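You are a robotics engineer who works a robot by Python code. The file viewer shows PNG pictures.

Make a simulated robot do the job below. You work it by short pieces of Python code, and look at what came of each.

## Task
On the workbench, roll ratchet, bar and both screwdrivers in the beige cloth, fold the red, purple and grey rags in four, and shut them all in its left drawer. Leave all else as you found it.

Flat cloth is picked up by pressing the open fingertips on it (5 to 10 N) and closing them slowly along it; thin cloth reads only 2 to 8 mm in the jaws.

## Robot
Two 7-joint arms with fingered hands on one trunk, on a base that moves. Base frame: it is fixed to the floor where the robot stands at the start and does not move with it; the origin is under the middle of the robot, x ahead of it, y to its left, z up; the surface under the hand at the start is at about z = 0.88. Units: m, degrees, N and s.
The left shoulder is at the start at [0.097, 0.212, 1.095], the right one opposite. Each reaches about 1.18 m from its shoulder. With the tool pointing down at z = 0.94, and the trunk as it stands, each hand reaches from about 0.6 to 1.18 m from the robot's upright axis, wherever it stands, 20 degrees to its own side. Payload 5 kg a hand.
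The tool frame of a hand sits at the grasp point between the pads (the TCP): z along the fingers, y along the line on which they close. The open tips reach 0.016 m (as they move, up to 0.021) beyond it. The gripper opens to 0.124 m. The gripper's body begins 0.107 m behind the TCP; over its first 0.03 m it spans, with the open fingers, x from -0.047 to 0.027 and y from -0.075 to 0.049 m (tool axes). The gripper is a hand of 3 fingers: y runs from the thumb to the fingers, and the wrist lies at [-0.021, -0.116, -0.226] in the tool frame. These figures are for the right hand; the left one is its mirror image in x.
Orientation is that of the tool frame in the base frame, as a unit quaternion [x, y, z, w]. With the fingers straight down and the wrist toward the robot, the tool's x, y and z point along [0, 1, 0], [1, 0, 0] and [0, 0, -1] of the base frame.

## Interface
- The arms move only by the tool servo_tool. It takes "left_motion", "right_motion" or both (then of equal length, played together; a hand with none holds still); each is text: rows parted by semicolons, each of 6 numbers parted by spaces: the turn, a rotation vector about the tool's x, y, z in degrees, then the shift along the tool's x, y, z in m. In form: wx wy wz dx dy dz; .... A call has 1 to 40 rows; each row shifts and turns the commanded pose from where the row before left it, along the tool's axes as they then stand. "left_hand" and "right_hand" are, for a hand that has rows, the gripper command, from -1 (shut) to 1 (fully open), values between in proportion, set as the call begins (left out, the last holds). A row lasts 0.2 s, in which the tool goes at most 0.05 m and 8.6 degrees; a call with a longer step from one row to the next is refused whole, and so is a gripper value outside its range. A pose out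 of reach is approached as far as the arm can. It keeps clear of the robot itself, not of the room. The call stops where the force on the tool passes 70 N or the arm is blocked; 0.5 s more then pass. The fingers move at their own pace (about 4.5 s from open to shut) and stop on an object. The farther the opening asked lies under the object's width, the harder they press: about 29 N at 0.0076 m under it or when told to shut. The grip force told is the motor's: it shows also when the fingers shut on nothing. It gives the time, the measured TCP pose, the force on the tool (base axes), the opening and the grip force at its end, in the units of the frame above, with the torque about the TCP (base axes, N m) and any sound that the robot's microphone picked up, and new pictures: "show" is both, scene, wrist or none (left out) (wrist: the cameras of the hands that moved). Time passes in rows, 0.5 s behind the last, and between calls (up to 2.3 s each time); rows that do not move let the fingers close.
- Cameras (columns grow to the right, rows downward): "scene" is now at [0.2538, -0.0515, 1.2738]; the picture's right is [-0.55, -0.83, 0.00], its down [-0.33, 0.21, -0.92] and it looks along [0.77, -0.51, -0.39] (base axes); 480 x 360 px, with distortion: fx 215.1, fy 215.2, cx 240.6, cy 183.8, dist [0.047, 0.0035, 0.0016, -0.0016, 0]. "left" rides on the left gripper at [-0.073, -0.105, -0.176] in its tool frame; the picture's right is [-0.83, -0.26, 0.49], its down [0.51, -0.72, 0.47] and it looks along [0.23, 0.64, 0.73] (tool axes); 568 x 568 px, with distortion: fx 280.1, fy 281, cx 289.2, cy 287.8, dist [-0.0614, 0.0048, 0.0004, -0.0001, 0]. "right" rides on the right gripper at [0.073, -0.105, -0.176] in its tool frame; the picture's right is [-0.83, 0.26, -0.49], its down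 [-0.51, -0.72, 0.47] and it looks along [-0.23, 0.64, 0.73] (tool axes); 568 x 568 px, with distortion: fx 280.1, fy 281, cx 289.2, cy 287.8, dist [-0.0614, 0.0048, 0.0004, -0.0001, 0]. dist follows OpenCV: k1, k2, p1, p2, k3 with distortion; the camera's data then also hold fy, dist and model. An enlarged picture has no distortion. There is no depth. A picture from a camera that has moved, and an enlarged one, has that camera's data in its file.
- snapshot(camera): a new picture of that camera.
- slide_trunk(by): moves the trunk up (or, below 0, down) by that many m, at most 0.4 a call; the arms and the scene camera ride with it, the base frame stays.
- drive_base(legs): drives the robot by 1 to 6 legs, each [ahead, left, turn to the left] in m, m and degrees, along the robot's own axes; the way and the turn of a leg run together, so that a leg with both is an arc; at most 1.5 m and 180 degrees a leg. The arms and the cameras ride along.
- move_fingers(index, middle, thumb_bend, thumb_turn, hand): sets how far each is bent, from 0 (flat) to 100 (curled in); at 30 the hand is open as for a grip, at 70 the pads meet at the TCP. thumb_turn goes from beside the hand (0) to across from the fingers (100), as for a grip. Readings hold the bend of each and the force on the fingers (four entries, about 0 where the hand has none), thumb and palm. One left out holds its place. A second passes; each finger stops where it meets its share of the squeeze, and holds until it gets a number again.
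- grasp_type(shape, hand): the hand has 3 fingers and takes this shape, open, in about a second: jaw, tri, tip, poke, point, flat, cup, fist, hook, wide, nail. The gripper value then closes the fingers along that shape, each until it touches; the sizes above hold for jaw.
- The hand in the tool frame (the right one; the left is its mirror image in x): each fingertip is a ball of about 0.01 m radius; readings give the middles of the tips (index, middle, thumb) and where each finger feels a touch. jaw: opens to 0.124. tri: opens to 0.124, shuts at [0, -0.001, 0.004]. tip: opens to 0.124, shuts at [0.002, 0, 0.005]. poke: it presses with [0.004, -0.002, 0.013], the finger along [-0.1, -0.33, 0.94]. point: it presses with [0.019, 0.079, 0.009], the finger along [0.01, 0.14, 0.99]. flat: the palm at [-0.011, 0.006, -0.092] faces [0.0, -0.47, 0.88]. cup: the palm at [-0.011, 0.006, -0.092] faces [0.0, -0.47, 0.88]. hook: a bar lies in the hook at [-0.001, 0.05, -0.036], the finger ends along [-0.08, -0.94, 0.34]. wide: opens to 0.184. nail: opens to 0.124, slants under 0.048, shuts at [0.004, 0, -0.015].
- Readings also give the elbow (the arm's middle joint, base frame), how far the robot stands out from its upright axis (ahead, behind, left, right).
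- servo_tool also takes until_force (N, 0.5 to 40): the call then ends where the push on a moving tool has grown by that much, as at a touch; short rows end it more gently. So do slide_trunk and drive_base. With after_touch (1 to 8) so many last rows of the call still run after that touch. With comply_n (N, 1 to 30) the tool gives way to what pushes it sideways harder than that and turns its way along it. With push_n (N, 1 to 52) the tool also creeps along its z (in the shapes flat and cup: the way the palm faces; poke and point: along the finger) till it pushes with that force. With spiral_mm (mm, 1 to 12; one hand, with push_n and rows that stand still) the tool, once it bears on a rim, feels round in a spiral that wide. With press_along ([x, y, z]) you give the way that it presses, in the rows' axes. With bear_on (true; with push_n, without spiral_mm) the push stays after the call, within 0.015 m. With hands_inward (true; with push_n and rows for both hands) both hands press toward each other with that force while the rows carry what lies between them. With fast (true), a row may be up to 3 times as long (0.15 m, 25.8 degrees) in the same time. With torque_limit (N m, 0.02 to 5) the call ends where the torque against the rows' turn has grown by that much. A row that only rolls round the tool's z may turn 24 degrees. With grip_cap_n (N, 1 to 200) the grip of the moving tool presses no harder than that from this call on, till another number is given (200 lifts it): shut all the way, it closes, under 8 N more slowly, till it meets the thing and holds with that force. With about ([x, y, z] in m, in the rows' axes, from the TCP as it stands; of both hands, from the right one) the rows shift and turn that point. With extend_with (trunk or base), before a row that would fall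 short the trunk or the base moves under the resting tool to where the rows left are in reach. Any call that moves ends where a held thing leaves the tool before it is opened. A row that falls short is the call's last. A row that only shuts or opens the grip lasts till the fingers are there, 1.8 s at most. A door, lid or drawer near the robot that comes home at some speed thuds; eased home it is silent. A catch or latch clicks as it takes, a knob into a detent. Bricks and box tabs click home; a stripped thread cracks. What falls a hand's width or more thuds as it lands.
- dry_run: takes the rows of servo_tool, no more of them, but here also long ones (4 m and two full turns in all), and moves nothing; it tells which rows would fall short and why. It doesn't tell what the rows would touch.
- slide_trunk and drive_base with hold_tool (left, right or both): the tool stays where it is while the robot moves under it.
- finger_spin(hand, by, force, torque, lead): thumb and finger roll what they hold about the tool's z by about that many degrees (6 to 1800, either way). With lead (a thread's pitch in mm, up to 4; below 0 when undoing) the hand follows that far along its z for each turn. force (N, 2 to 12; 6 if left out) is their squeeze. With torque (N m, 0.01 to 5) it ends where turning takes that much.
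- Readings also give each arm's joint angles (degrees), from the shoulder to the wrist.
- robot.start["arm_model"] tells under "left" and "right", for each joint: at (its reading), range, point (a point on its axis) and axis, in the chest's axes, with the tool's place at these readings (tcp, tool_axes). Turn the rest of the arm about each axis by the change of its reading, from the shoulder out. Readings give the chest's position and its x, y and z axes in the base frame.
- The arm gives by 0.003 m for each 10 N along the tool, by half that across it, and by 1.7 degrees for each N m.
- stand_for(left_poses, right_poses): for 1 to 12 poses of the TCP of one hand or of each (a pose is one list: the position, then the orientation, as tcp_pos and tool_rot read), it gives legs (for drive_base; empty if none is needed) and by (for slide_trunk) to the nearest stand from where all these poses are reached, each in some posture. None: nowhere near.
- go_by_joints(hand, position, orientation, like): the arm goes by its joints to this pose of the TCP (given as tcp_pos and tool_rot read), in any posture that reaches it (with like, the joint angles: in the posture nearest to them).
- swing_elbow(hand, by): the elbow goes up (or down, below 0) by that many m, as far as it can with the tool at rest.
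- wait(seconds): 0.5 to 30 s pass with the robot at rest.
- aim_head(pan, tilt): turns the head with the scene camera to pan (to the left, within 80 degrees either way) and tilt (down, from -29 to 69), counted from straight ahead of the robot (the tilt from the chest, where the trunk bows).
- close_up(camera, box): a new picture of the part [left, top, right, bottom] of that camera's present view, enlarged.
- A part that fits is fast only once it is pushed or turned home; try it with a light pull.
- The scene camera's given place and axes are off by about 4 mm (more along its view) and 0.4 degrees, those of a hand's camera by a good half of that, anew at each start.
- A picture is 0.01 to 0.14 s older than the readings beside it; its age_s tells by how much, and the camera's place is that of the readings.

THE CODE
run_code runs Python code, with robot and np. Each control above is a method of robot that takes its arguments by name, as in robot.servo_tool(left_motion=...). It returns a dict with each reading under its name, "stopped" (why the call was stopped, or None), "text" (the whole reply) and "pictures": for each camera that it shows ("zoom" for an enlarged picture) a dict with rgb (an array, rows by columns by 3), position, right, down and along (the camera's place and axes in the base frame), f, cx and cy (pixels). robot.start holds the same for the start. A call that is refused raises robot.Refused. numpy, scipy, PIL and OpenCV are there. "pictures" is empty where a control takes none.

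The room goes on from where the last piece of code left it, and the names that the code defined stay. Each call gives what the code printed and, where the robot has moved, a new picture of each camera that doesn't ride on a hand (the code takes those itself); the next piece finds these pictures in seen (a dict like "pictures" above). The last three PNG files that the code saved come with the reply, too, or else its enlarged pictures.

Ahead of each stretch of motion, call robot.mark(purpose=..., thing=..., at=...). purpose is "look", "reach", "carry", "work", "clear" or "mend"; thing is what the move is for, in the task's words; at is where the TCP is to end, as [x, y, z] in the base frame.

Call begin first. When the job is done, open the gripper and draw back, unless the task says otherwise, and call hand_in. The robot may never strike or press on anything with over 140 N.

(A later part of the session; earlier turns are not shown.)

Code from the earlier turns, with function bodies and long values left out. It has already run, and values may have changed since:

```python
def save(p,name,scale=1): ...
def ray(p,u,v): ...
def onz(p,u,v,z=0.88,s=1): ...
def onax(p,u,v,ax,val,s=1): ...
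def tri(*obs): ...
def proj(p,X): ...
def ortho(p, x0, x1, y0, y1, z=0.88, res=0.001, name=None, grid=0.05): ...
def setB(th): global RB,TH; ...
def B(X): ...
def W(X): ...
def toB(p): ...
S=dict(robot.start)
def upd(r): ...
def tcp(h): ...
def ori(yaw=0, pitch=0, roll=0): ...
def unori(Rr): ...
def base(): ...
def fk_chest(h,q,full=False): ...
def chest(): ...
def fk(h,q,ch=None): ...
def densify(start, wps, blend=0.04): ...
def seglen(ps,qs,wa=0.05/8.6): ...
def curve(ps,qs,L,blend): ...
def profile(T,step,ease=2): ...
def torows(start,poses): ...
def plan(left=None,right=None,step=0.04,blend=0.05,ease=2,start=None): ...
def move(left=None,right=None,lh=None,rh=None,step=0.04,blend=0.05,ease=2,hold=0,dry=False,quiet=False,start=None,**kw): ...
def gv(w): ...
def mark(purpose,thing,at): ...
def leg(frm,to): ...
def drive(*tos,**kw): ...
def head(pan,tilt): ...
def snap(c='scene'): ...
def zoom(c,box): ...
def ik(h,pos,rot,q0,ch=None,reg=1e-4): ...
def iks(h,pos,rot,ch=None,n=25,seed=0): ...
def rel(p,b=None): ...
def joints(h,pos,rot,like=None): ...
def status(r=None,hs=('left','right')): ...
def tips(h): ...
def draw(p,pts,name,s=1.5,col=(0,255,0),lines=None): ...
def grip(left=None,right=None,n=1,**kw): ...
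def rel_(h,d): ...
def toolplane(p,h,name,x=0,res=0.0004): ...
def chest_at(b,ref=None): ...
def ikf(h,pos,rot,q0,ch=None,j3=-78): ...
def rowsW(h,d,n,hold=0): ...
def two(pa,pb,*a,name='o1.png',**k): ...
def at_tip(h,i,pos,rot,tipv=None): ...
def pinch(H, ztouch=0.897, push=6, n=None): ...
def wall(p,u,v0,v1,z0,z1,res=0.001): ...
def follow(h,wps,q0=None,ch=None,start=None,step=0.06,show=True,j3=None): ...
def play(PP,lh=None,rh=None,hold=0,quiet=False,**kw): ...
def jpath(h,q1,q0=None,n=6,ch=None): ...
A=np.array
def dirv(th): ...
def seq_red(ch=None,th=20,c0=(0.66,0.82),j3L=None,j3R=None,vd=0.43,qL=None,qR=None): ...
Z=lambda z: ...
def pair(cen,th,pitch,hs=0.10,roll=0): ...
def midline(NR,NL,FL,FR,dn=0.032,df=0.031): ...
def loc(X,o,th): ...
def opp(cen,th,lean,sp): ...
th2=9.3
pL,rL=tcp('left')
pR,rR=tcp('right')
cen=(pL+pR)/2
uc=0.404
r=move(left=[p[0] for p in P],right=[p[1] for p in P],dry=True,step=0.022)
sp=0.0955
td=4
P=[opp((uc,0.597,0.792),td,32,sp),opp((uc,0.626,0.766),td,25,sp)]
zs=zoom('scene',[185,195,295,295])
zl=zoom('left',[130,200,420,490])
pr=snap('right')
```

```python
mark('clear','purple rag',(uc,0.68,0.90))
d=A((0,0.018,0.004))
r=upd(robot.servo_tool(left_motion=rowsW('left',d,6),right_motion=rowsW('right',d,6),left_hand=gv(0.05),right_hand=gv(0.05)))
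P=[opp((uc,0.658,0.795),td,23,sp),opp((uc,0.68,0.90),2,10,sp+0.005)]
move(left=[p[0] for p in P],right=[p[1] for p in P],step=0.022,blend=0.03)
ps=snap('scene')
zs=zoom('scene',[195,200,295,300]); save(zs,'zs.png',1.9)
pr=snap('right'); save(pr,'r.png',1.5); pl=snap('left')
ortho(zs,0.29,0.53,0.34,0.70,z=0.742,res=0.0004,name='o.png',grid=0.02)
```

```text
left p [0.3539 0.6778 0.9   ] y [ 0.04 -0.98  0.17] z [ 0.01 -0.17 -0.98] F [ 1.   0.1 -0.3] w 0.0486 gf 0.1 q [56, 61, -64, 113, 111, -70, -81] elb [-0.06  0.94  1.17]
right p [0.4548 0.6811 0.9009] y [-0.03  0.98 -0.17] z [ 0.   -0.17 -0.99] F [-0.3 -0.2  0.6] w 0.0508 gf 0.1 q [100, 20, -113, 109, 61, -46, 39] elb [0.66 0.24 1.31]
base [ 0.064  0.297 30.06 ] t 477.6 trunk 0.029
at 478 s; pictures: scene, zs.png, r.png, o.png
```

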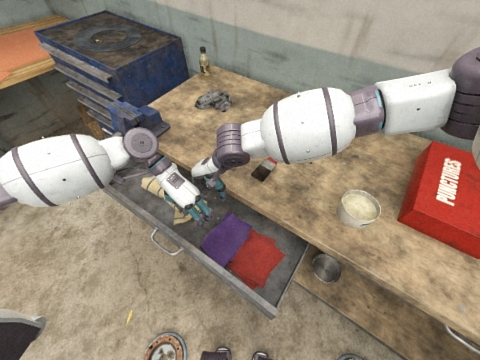

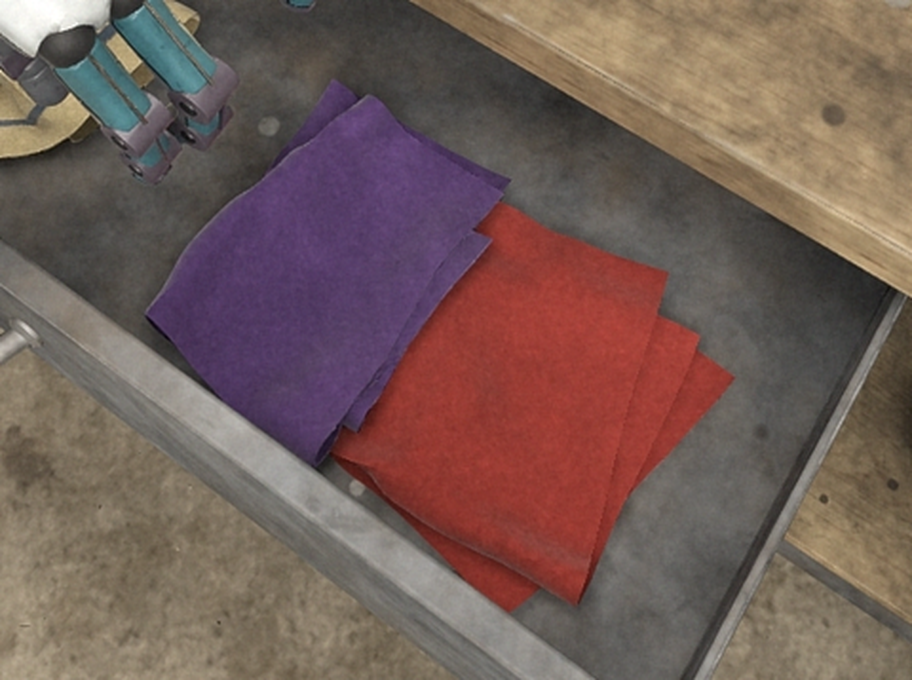

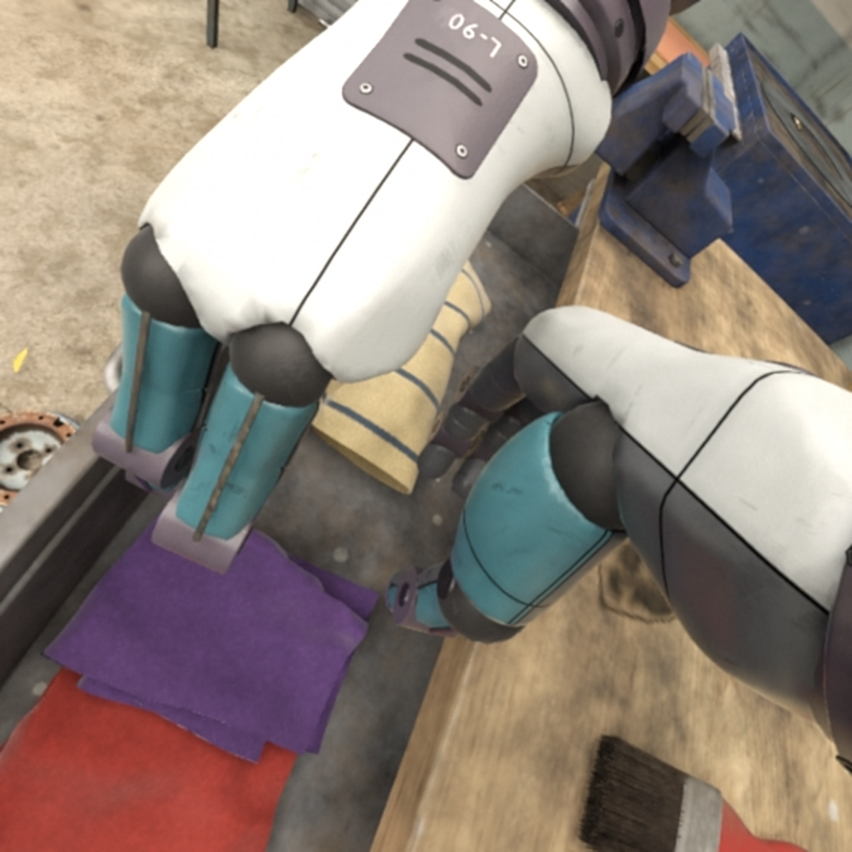

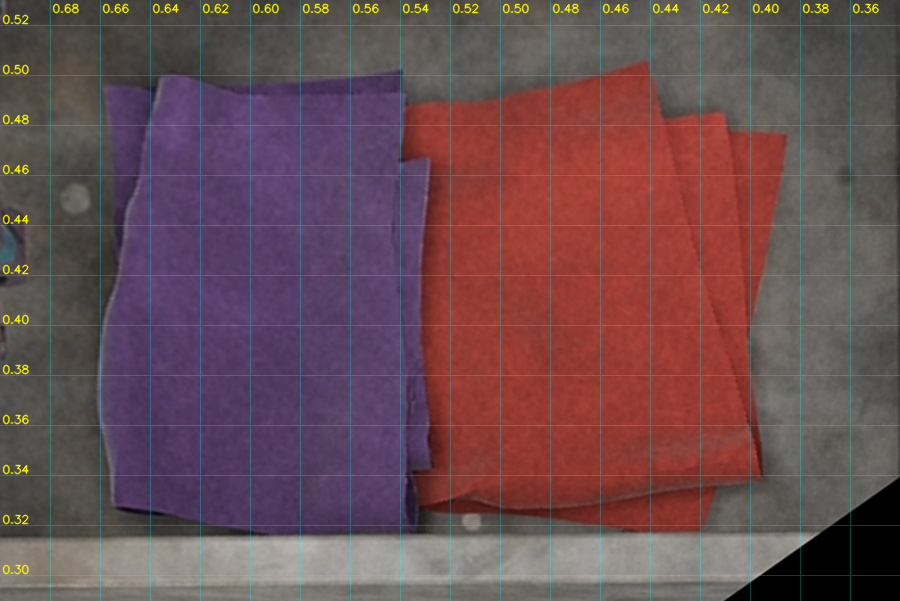

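```python
rot=ori(90,-25,-22);print(rot.as_matrix().round(2))
tv=(0.0085,0.016,0.005)
Rw=[at_tip('right',0,(0.46,0.56,0.88),ori(90,-18,-12),tv),at_tip('right',0,(0.478,0.458,0.81),rot,tv),at_tip('right',0,(0.492,0.453,0.772),rot,tv)]
follow('right',Rw)
# clearance of hand hull points from the bench edge (u=0.517, z 0.836..0.883)
p,rr=Rw[-1];p=p-Z(0.025)+A((0.003,0,0))
for X in [(-0.037,0.05,-0.08),(-0.037,0.055,-0.06),(-0.047,0.049,-0.107),(-0.047,-0.075,-0.107),(-0.047,0.049,-0.137),(-0.047,-0.075,-0.137),(-0.03,0.04,-0.03),(0,-0.07,-0.06),(0,-0.045,-0.02)]:
    print(X,(p+rr.apply(X)).round(3))
r=move(right=Rw,dry=True,step=0.025)
```

```text
[[-0.93  0.    0.37]
 [-0.16  0.91 -0.39]
 [-0.34 -0.42 -0.84]]
right [0.467 0.547 0.891] err 0.0 q [  97.   30. -113.  124.   48.  -64.   41.] elb [0.67 0.16 1.29] wr [0.44 0.51 1.14]
right [0.484 0.447 0.824] err 0.0 q [  85.   38. -113.  128.   33.  -75.   33.] elb [0.65 0.09 1.21] wr [0.42 0.43 1.07]
right [0.498 0.442 0.786] err 0.0 q [  82.   39. -113.  124.   30.  -72.   31.] elb [0.65 0.07 1.19] wr [0.43 0.43 1.03]
(-0.037, 0.05, -0.08) [0.505 0.524 0.82 ]
(-0.037, 0.055, -0.06) [0.513 0.521 0.801]
(-0.047, 0.049, -0.107) [0.505 0.536 0.846]
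(-0.047, -0.075, -0.107) [0.505 0.423 0.898]
(-0.047, 0.049, -0.137) [0.493 0.547 0.871]
(-0.047, -0.075, -0.137) [0.493 0.435 0.924]
(-0.03, 0.04, -0.03) [0.518 0.495 0.779]
(0, -0.07, -0.06) [0.479 0.402 0.841]
(0, -0.045, -0.02) [0.494 0.409 0.797]
14 rows: every row is in reach
right fingertips at the last pose, as now bent (base frame): [[0.593, 0.332, 0.763], [0.617, 0.33, 0.772], [0.585, 0.27, 0.798]]
at 478 s; pictures: scene
```

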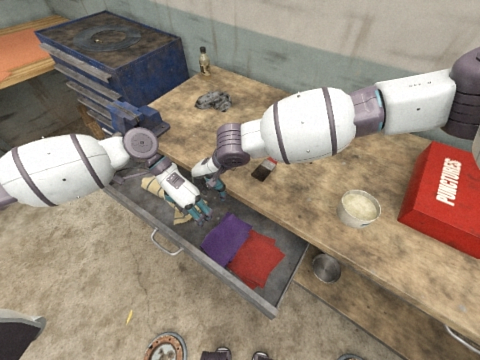

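```python
rot=ori(90,-25,-25)
Rw=[at_tip('right',0,(0.46,0.56,0.88),ori(90,-18,-14),tv),at_tip('right',0,(0.476,0.458,0.81),rot,tv),at_tip('right',0,(0.493,0.453,0.764),rot,tv)]
mark('mend','red rag',(0.498,0.442,0.765))
move(right=Rw,rh=gv(0.012),step=0.022,blend=0.03,ease=3)
print(tips('right'),S['right_fingertips'])
pr=snap('right'); pl=snap('left')
zq=zoom('right',[180,250,380,450]); 
t=tips('right')[0]
draw(zq,[t,A((t[0],t[1],0.737)),A((0.505,0.441,0.738)),A((0.485,0.41,0.738)),A((0.476,0.386,0.737))],'zq.png',s=1.5)
zs=zoom('scene',[215,200,305,290]); save(zs,'zs.png',1.7)
```

```text
right p [0.4981 0.4422 0.7769] y [ 0.    0.91 -0.42] z [ 0.42 -0.38 -0.82] F [-0.1  0.1  0.8] w 0.0119 gf 0.0 q [91, 33, -126, 123, 28, -69, 41] elb [0.66 0.13 1.24]
base [ 0.064  0.297 30.06 ] t 481.4 trunk 0.029
[[0.4925 0.4531 0.7626]
 [0.5136 0.457  0.7712]
 [0.4992 0.4267 0.7819]] [[0.0087, 0.0158, 0.0052], [-0.0144, 0.0159, 0.0055], [-0.0002, -0.0162, 0.0023]]
at 481 s; pictures: scene, zq.png, zs.png
```

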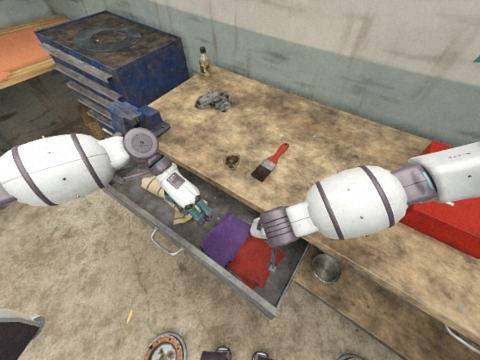

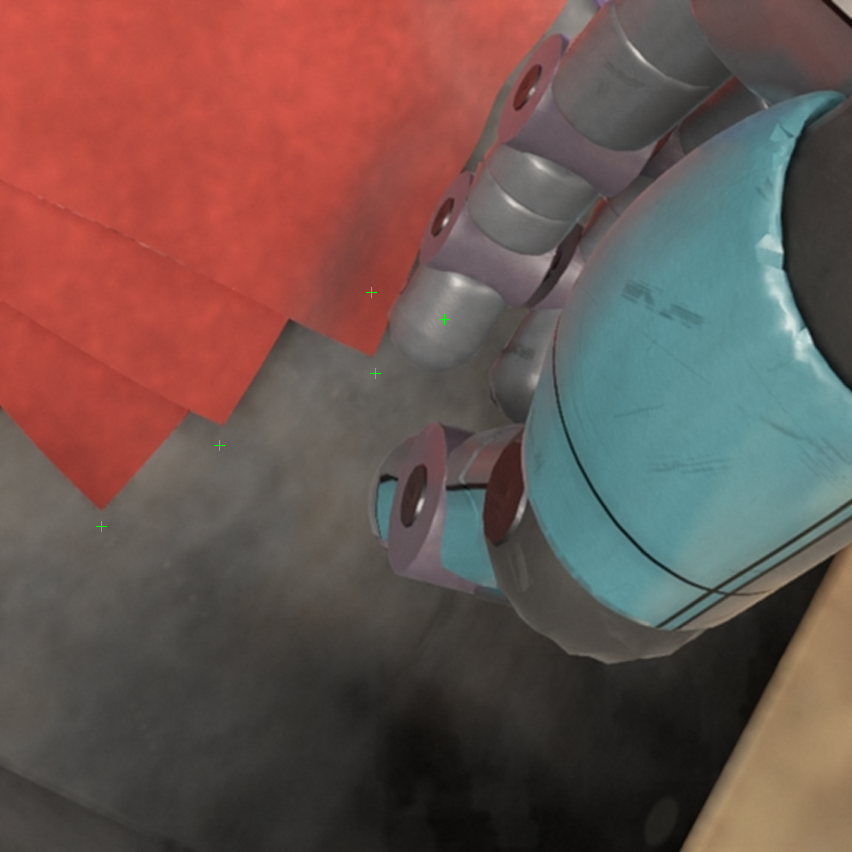

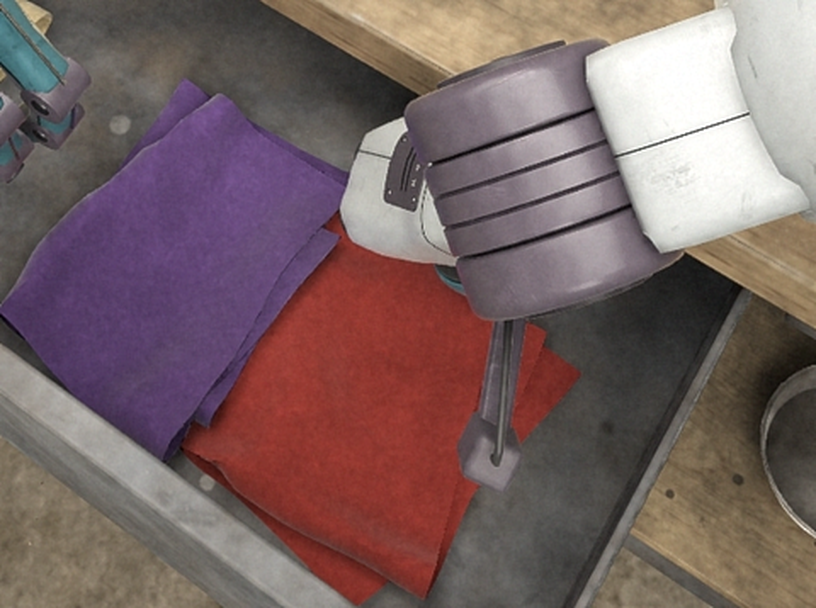

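```python
p,rr=tcp('right')
move(right=[(p-Z(0.0125),None)],step=0.005,quiet=True)
dn=[float(x) for x in rr.inv().apply((0,0,-1))]
r=upd(robot.servo_tool(right_motion='0 0 0 0 0 0; 0 0 0 0 0 0; 0 0 0 0 0 0',push_n=2.5,press_along=dn,bear_on=True)); status(r,('right',)); print(tips('right')[0])
r=upd(robot.servo_tool(right_motion=rowsW('right',(-0.003,-0.034,0),9,1),push_n=2.5,press_along=dn)); status(r,('right',)); print(tips('right')[0])
zq=zoom('right',[100,200,380,480]); save(zq,'zq.png',1.5)
zl=zoom('left',[230,180,420,370]); save(zl,'zl.png',1.5)
zs=zoom('scene',[215,200,305,290]); save(zs,'zs.png',1.7)
```

```text
+ left_mean force : [0.95, -0.13, -0.31]
  + right_mean force : [-0.15, 0.32, 0.61]
  + right_still pressing with : 2.5
right p [0.498  0.442  0.7625] y [ 0.01  0.91 -0.42] z [ 0.42 -0.38 -0.82] F [-0.1  0.4  0.6] w 0.0119 gf 0.1 q [89, 32, -126, 122, 27, -68, 41] elb [0.66 0.13 1.23]
base [ 0.064  0.297 30.06 ] t 483.7 trunk 0.029
[0.4923 0.4528 0.7483]
right p [0.4953 0.4078 0.7594] y [ 0.01  0.91 -0.42] z [ 0.42 -0.38 -0.82] F [0.  0.  0.6] w 0.0119 gf 0.1 q [89, 36, -127, 125, 24, -68, 42] elb [0.66 0.1  1.23]
base [ 0.064  0.297 30.06 ] t 486.0 trunk 0.029
[0.4897 0.4187 0.7452]
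at 486 s; pictures: scene, zq.png, zl.png, zs.png
```

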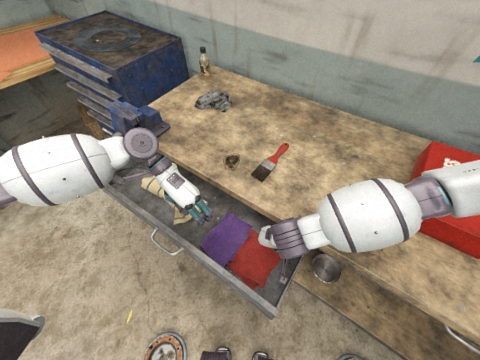

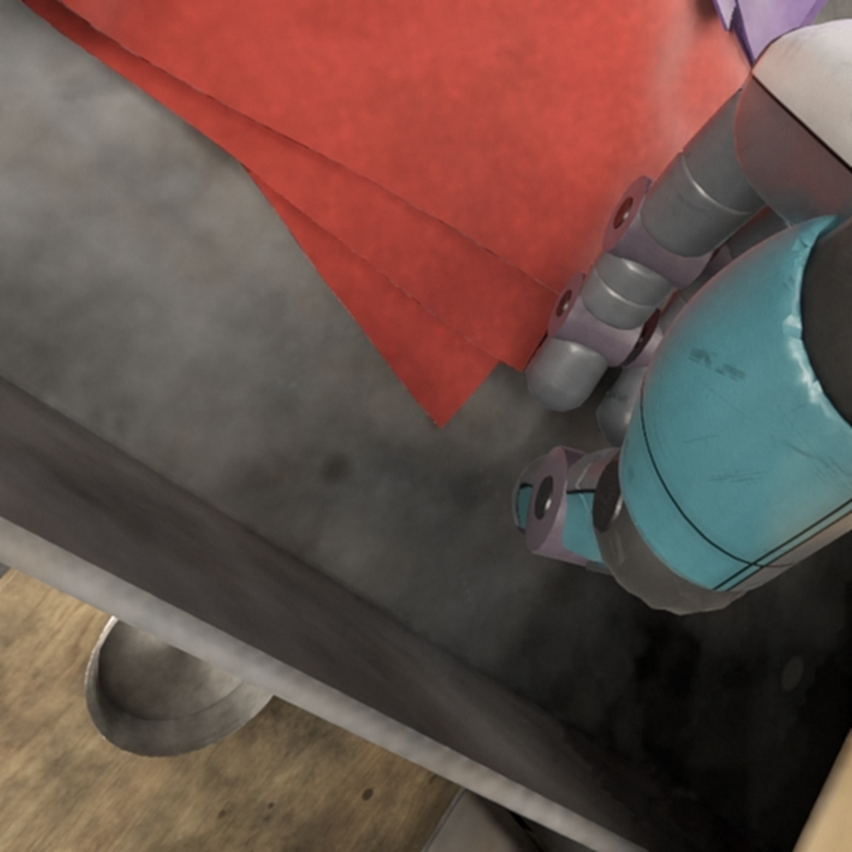

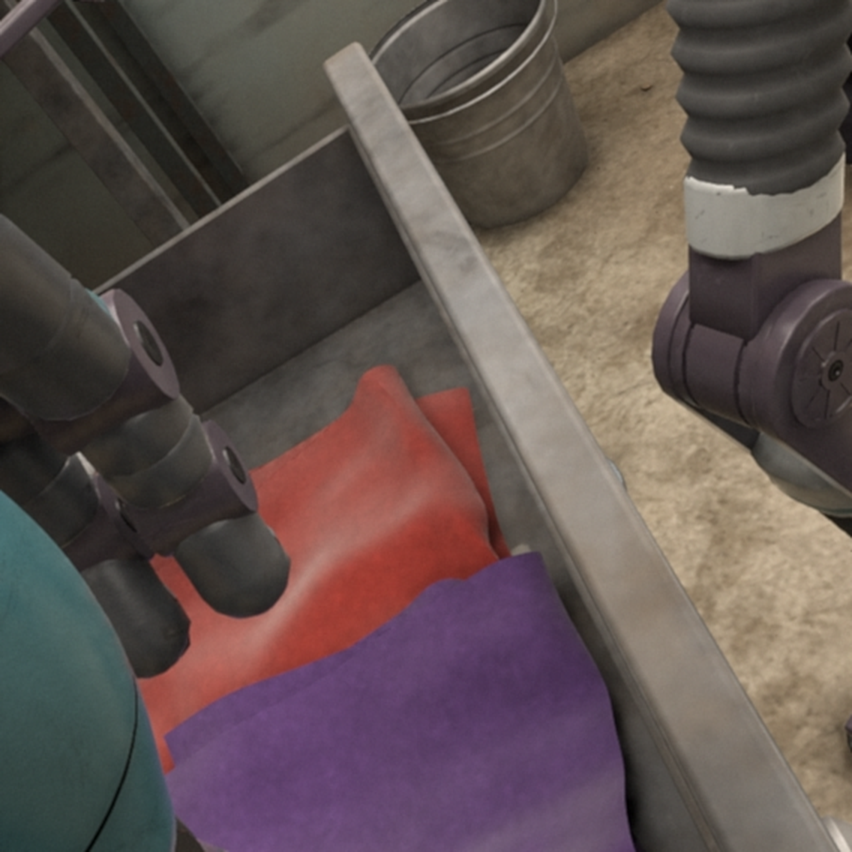

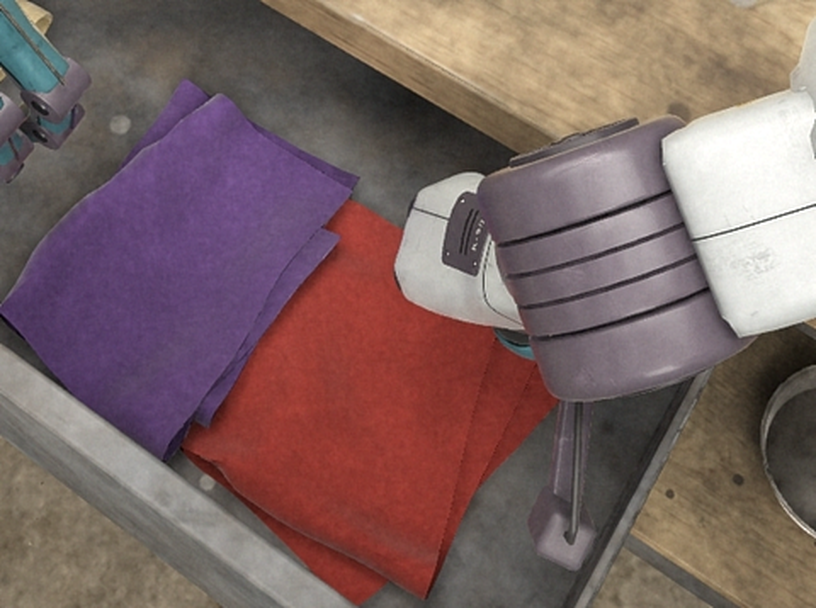

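```python
p,rr=tcp('right');t=tips('right')[0];off=p-t
move(right=[(A((0.494,0.425,0.754))+off,None),(A((0.4935,0.452,0.755))+off,None),(A((0.4935,0.4535,0.7455))+off,None)],step=0.01,blend=0.006,quiet=True)
for i in range(3):
    r=upd(robot.servo_tool(right_motion='; '.join(['0 0 0 0 0 0']*3),push_n=4,press_along=dn,bear_on=True)); 
    Fz=B(A(S['right_force']))[2];print(Fz,tips('right')[0])
    if Fz>2.3:break
zq=zoom('right',[100,200,380,480]); save(zq,'zq.png',1.5)
```

```text
0.6 [0.4933 0.4545 0.7433]
0.8 [0.4935 0.4543 0.7409]
2.9 [0.4935 0.4547 0.7404]
at 491 s; pictures: scene, zq.png
```

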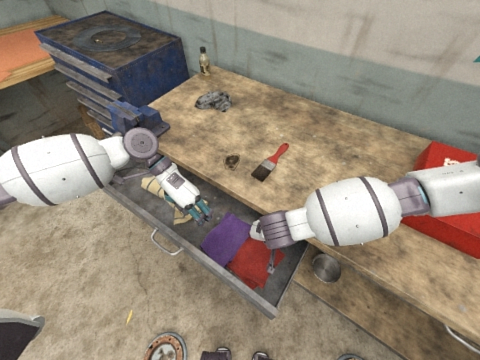

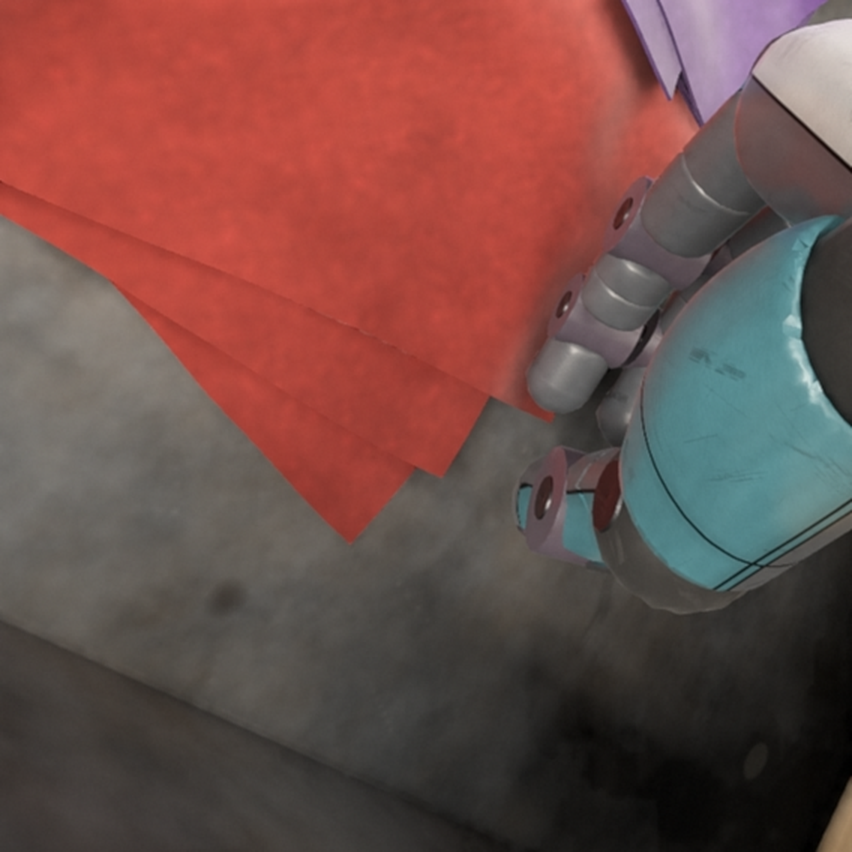

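```python
r=upd(robot.servo_tool(right_motion=rowsW('right',(0.0,-0.036,0),9,1),push_n=3.5,press_along=dn,bear_on=True)); status(r,('right',)); print(tips('right')[0])
zq=zoom('right',[100,200,380,480]); save(zq,'zq.png',1.5)
zs=zoom('scene',[215,200,305,290]); save(zs,'zs.png',1.7)
```

```text
+ right_still pressing with : 3.5
right p [0.4981 0.4081 0.7538] y [ 0.01  0.91 -0.42] z [ 0.42 -0.38 -0.82] F [-0.3  0.7  4.2] w 0.0122 gf 0.1 q [85, 38, -123, 124, 23, -69, 38] elb [0.65 0.08 1.21]
base [ 0.064  0.297 30.06 ] t 492.9 trunk 0.029
[0.4942 0.4181 0.7406]
at 493 s; pictures: scene, zq.png, zs.png
```

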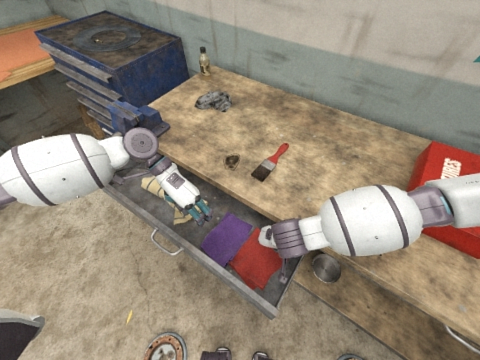

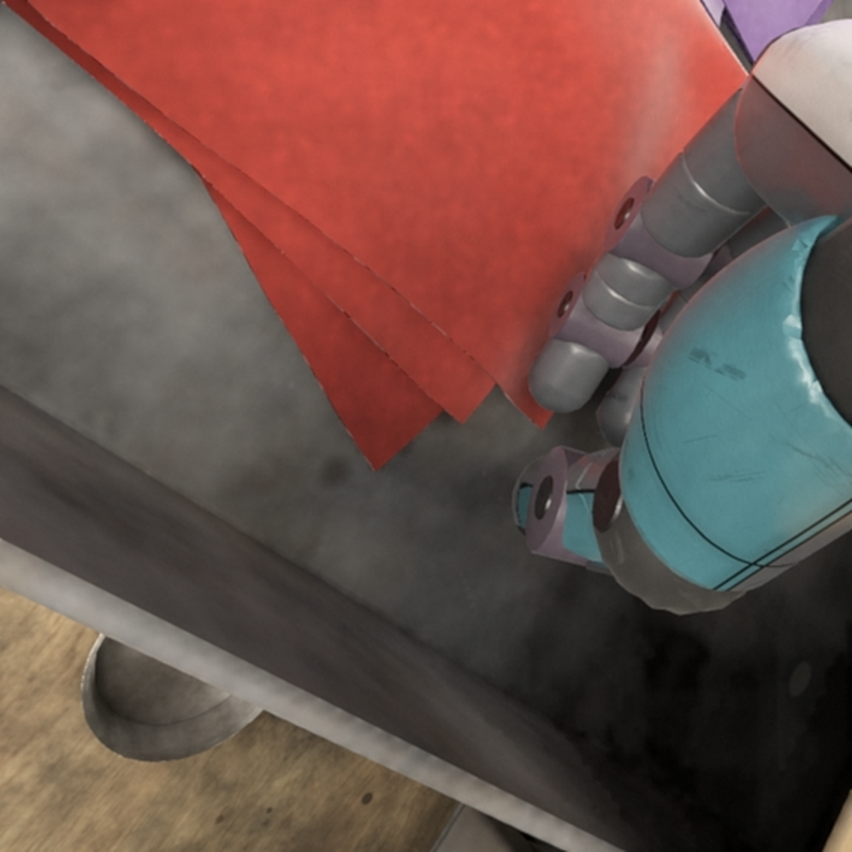

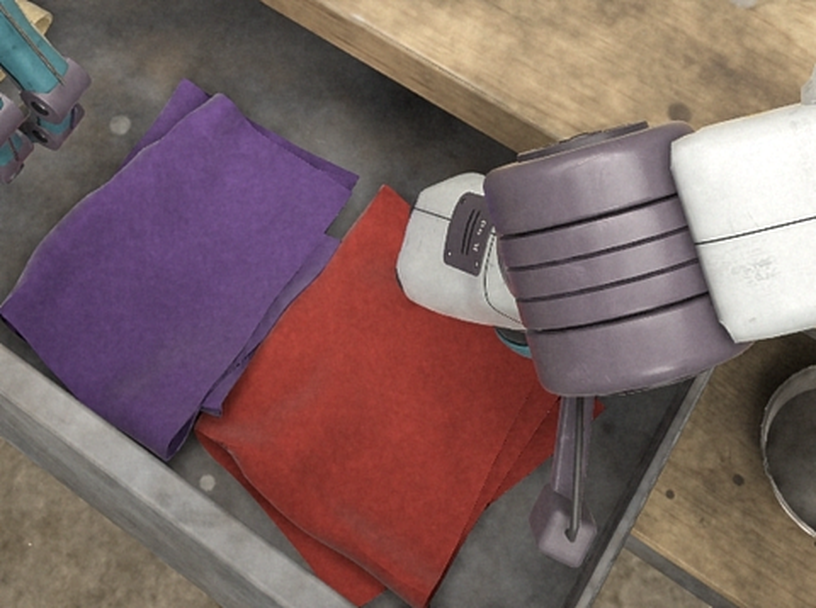

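```python
for nm,x,y in [('T1',543,428),('T2',463,422),('B',376,470),('T1 edge',497,383),('T2 far edge',497,383),('B far edge',443,410)]: print(nm,onz(zq,x,y,0.733,1.5))
ortho(zs,0.29,0.55,0.33,0.70,z=0.737,res=0.0004,name='o.png',grid=0.02)
pr=snap('right'); ortho(pr,0.29,0.55,0.33,0.70,z=0.735,res=0.0004,name='o2.png',grid=0.02)
```

```text
T1 [0.5027 0.4056 0.733 ]
T2 [0.4796 0.3921 0.733 ]
B [0.4676 0.3694 0.733 ]
T1 edge [0.4808 0.4058 0.733 ]
T2 far edge [0.4808 0.4058 0.733 ]
B far edge [0.4724 0.391  0.733 ]
at 493 s; pictures: o.png, o2.png
```

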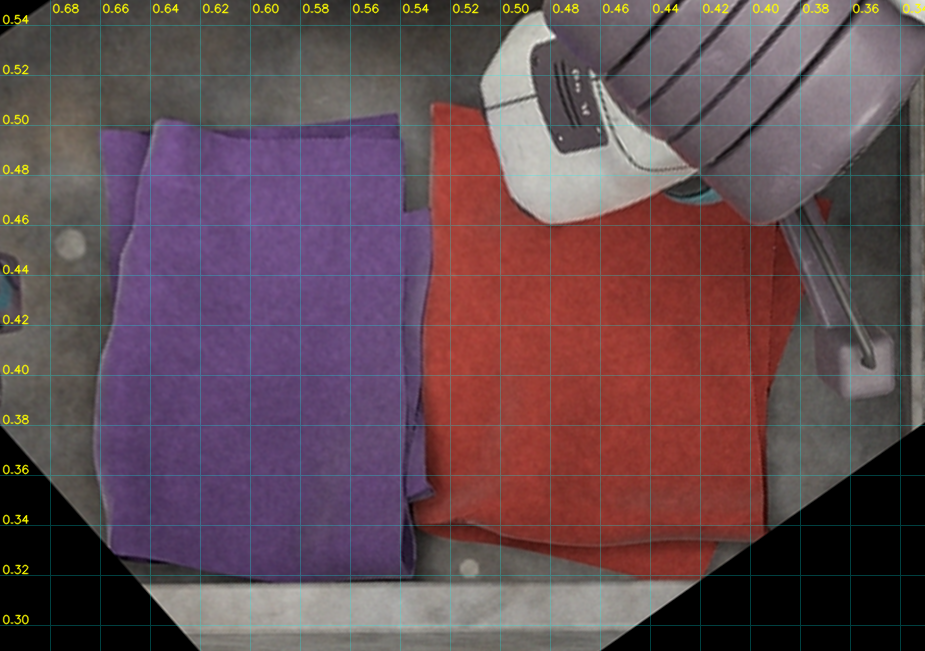

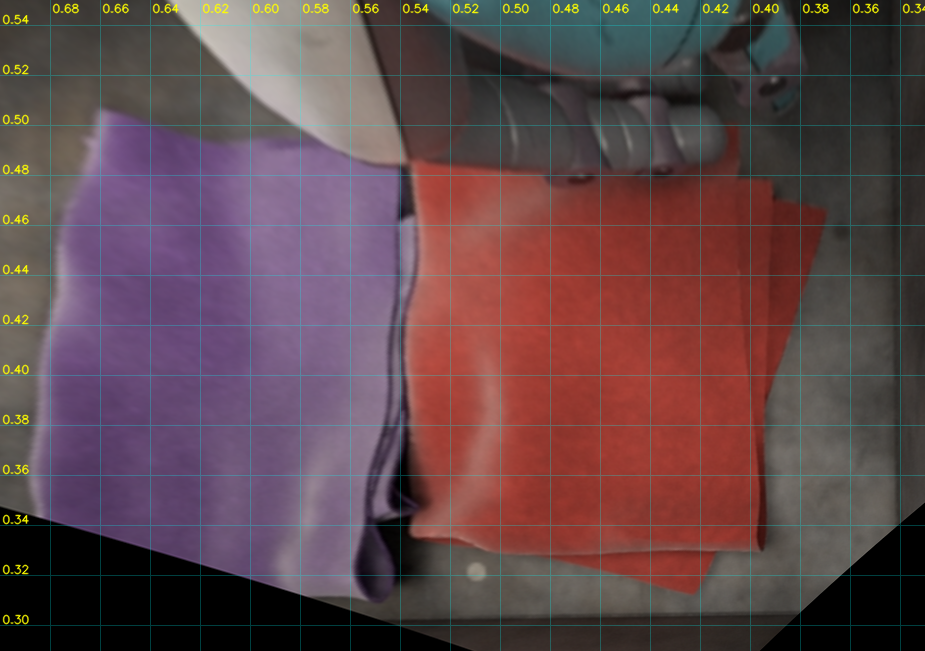

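```python
mark('mend','red rag',(0.46,0.40,0.79))
p,rr=tcp('right')
move(right=[(p+A((-0.003,0,0.018)),None),(A((0.465,0.42,0.81)),ori(90,-24,-15))],left=[(A((0.352,0.62,0.885)),ori(-90,12)),(A((0.35,0.52,0.85)),ori(-90,15))],step=0.022,blend=0.02)
for h in ('right','left'):
    r=upd(robot.grasp_type(shape='poke',hand=h)); print(h,S[h+'_fingertips'],S[h+'_bend'],S[h+'_gripper_width'])
pr=snap('right'); pl=snap('left'); ps=snap('scene')
save(pr,'r.png',1.5); save(pl,'l.png',1.5); zs=zoom('scene',[195,170,305,290]); save(zs,'zs.png',1.7)
```

```text
left p [0.3496 0.5204 0.85  ] y [-0.   -0.97  0.26] z [-0.01 -0.26 -0.97] F [ 1.   0.2 -0.1] w 0.0486 gf 0.0 q [52, 51, -70, 118, 102, -61, -73] elb [-0.01  0.9   1.1 ]
right p [0.4661 0.42   0.8086] y [-0.    0.91 -0.41] z [ 0.27 -0.39 -0.88] F [-0.2  0.1  0.8] w 0.013 gf 0.1 q [88, 40, -118, 129, 35, -67, 38] elb [0.66 0.07 1.23]
base [ 0.064  0.297 30.06 ] t 495.6 trunk 0.029
right [[0.0038, 0.0078, 0.0064], [-0.0127, -0.004, -0.0538], [0.0129, -0.0005, -0.0474]] [67.0, 92.0, 100.0, 96.0] 0.0
left [[-0.0038, 0.0066, 0.0049], [0.0126, -0.0043, -0.0504], [-0.014, -0.0023, -0.0458]] [68.0, 90.0, 100.0, 93.0] 0.0
at 499 s; pictures: scene, r.png, l.png, zs.png
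```

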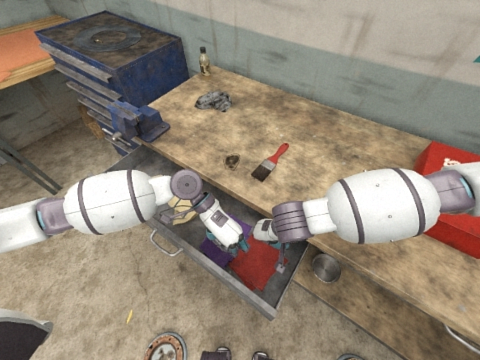

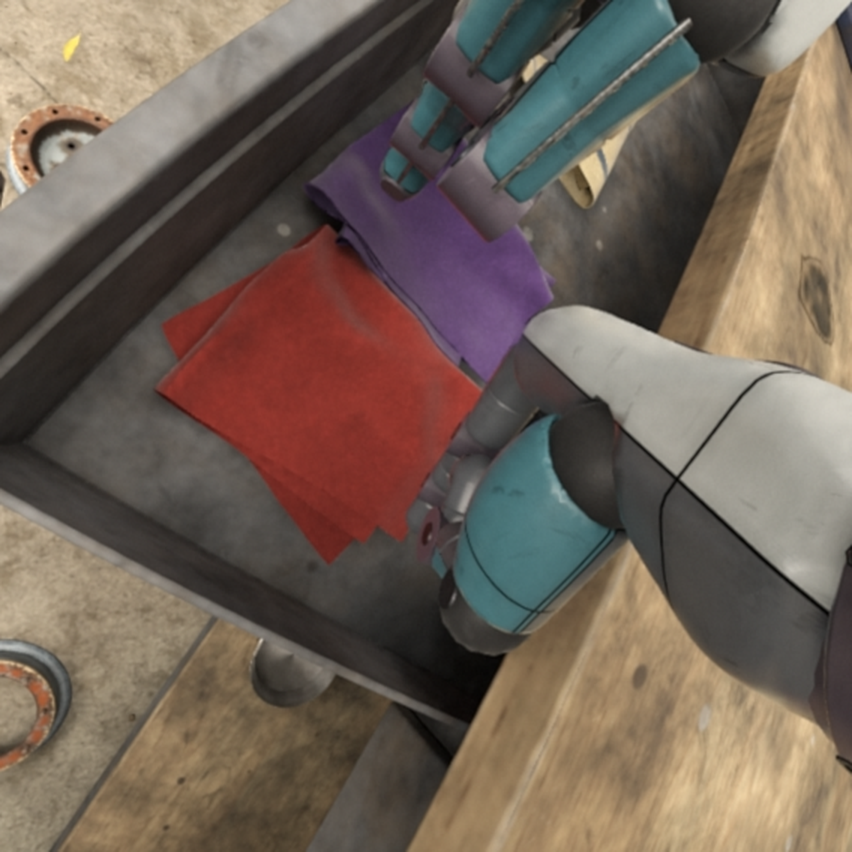

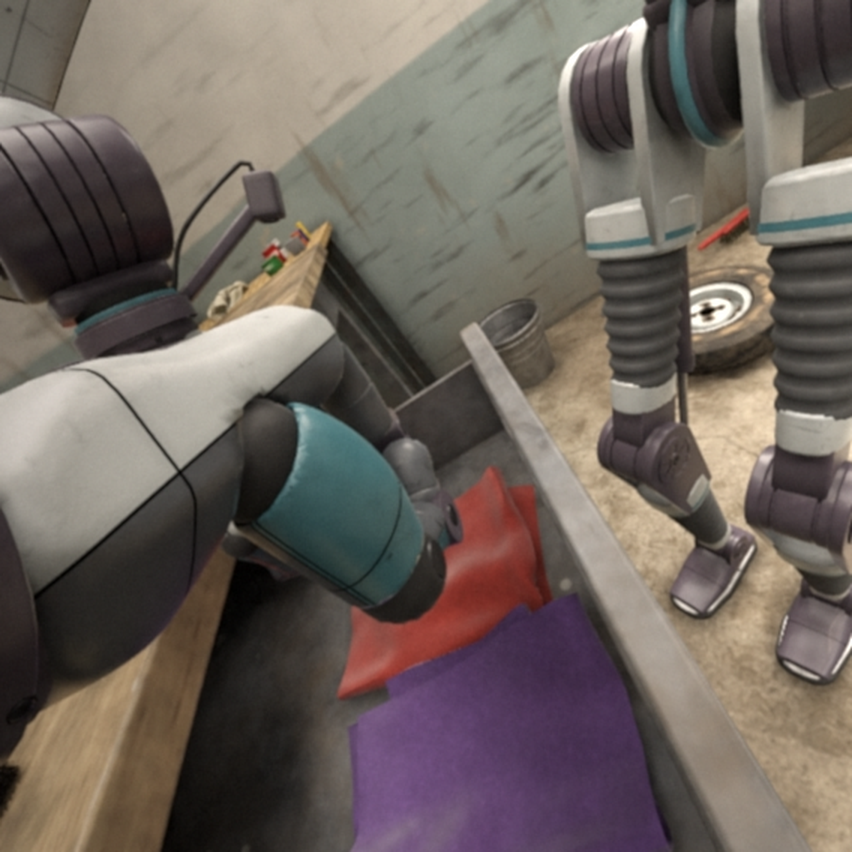

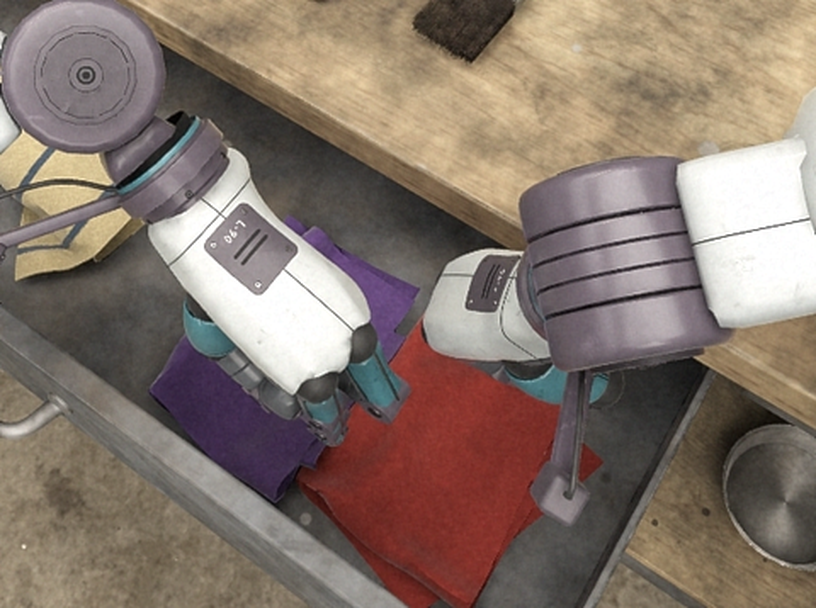

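```python
pL,rL=tcp('left')
X=tri((pr,487,205,1.5),(zs,388,403,1.7));print('middle PIP',X,rL.inv().apply(X[0]-pL))
X=tri((pr,402,183,1.5),(zs,338,432,1.7));print('index tip',X,rL.inv().apply(X[0]-pL))
print('by right cam: top near',onz(pr,157,391,0.735,1.5),'B near',onz(pr,162,326,0.732,1.5),'B edge crossing',onz(pr,180,360,0.734,1.5),onz(pr,250,458,0.733,1.5),'B far',onz(pr,328,564,0.731,1.5),'T2',onz(pr,366,542,0.733,1.5),'T1',onz(pr,401,542,0.733,1.5))
print('by left cam: top near',onz(pl,493,467,0.737,1.5),'B near',onz(pl,533,485,0.732,1.5),onz(pl,508,488,0.734,1.5))
print('wall floor line',onz(pr,150,522,0.729,1.5),onz(pr,330,620,0.729,1.5),'front',onz(pr,24,442,0.729,1.5),onz(pr,200,253,0.729,1.5))
print('tri top near',tri((pr,157,391,1.5),(pl,493,467,1.5)),tri((pr,162,326,1.5),(pl,533,485,1.5)))
```

```text
middle PIP (array([0.368 , 0.4831, 0.8959]), [0.0007, 0.0007]) [ 0.0185  0.0482 -0.0349]
index tip (array([0.3489, 0.5055, 0.8488]), [0.0011, 0.0011]) [-0.0006  0.0144  0.0049]
by right cam: top near [0.3283 0.3954 0.735 ] B near [0.3085 0.4236 0.732 ] B edge crossing [0.3261 0.4152 0.734 ] [0.3865 0.3955 0.733 ] B far [0.4646 0.37   0.731 ] T2 [0.4775 0.3941 0.733 ] T1 [0.4999 0.4073 0.733 ]
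by left cam: top near [0.3353 0.3838 0.737 ] B near [0.3101 0.4219 0.732 ] [0.3302 0.413  0.734 ]
wall floor line [0.3673 0.3395 0.729 ] [0.4886 0.3418 0.729 ] front [0.3002 0.3408 0.729 ] [0.2954 0.4685 0.729 ]
tri top near (array([0.3311, 0.3954, 0.7479]), [0.0018, 0.0018]) (array([0.3093, 0.4235, 0.7339]), [0.0006, 0.0006])
at 499 s; pictures: none, as the robot has not moved
```

```python
rL_=ori(-90,15);rR_=ori(90,-27,-13)
Lw=[at_tip('left',0,(0.343,0.42,0.80),rL_),at_tip('left',0,(0.339,0.400,0.768),rL_),at_tip('left',0,(0.339,0.400,0.747),rL_)]
Rw=[at_tip('right',0,(0.458,0.395,0.785),rR_),at_tip('right',0,(0.456,0.381,0.765),rR_),at_tip('right',0,(0.456,0.381,0.745),rR_)]
r=move(left=Lw,right=Rw,dry=True,step=0.016,blend=0.015)
if 'every row is in reach' in r['text']:
    move(left=Lw,right=Rw,step=0.016,blend=0.015,ease=3)
    print(tips('left')[0],tips('right')[0])
    print(rL_.inv().apply((0,0,-1)),rR_.inv().apply((0,0,-1)))
    zs=zoom('scene',[215,200,305,300]); save(zs,'zs.png',1.7)
    zq=zoom('right',[0,100,380,480]); save(zq,'zq.png',1.5)
```

```text
13 rows: every row is in reach
left fingertips at the last pose, as now bent (base frame): [[0.429, 0.302, 0.747], [0.451, 0.321, 0.797], [0.424, 0.325, 0.794]]
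right fingertips at the last pose, as now bent (base frame): [[0.537, 0.254, 0.746], [0.546, 0.277, 0.805], [0.526, 0.277, 0.795]]
left p [0.3435 0.4065 0.7497] y [ 0.   -0.97  0.26] z [ 0.   -0.26 -0.97] F [ 0.9 -0.1 -0.1] w 0.0 gf 0.1 q [45, 40, -78, 113, 87, -53, -68] elb [0.02 0.85 1.03]
right p [0.4585 0.3819 0.7509] y [-0.    0.89 -0.46] z [ 0.22 -0.45 -0.87] F [0.1 0.4 1.1] w 0.0 gf 0.1 q [84, 41, -121, 125, 33, -65, 37] elb [0.65 0.05 1.21]
base [ 0.064  0.297 30.06 ] t 502.0 trunk 0.029
[0.3391 0.4041 0.7464] [0.4549 0.3804 0.7465]
[ 0.     -0.2588  0.9659] [0.2004 0.454  0.8682]
at 502 s; pictures: scene, zs.png, zq.png
```

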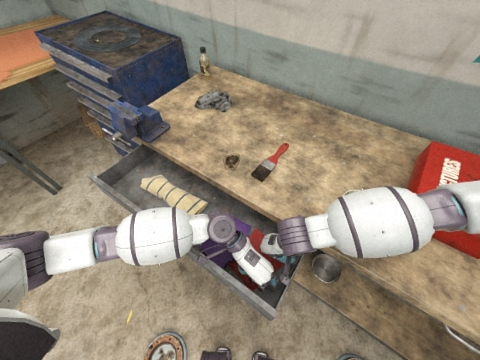

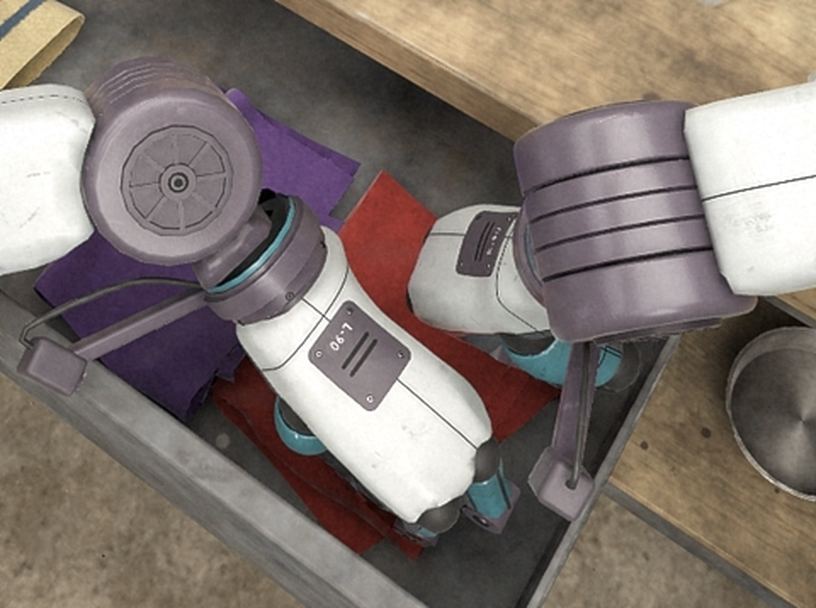

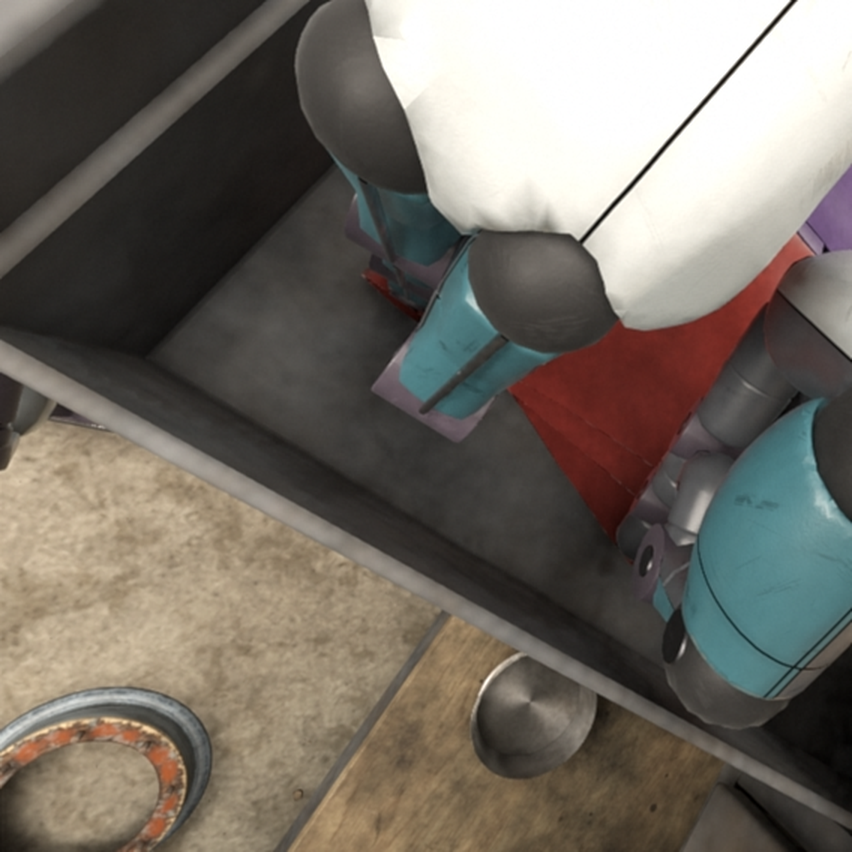

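```python
def press(h,N,extra=None,maxn=4):
    dn=[float(x) for x in tcp(h)[1].inv().apply((0,0,-1))]
    for i in range(maxn):
        rows=(extra if (extra and i==0) else '0 0 0 0 0 0')+'; 0 0 0 0 0 0; 0 0 0 0 0 0'
        r=upd(robot.servo_tool(**{h+'_motion':rows},push_n=N,press_along=dn,bear_on=True))
        Fz=B(A(S[h+'_force']))[2];print(h,Fz,tips(h)[0])
        if Fz>0.6*N:break
    return dn
press('left',4,extra=rowsW('left',(0,-0.003,-0.003),1))
dnR=press('right',4,extra=rowsW('right',(0,0,-0.003),1))
r=upd(robot.servo_tool(right_motion=rowsW('right',(0.025,0.010,0),8,1),push_n=4,press_along=dnR,bear_on=True)); status(r); print(tips('left')[0],tips('right')[0])
zs=zoom('scene',[215,200,305,300]); save(zs,'zs.png',1.7)
zq=zoom('right',[0,100,380,480]); save(zq,'zq.png',1.5)
zl=zoom('left',[100,250,420,568]); save(zl,'zl.png',1.5)
```

```text
left 2.5 [0.3389 0.4019 0.7398]
right 0.8 [0.4549 0.3804 0.7438]
right 0.9 [0.4551 0.3806 0.741 ]
right 2.5 [0.4551 0.3808 0.7405]
  + left_still pressing with : 4
  + right_still pressing with : 4
  + right_touch : [[0.0076, 0.0053, 0.0155], None, None]
left p [0.3435 0.4047 0.7429] y [ 0.   -0.97  0.26] z [ 0.   -0.26 -0.97] F [1.1 0.7 3.4] w 0.0 gf 0.1 q [45, 40, -78, 112, 87, -53, -69] elb [0.02 0.84 1.02]
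right p [0.4833 0.3927 0.7447] y [-0.    0.89 -0.46] z [ 0.22 -0.45 -0.87] F [-1.8  0.1  5.8] w 0.0 gf 0.1 q [84, 41, -120, 122, 36, -62, 34] elb [0.65 0.06 1.21]
base [ 0.064  0.297 30.06 ] t 508.0 trunk 0.029
[0.3397 0.4005 0.7388] [0.4789 0.3902 0.7401]
at 508 s; pictures: scene, zs.png, zq.png, zl.png
```

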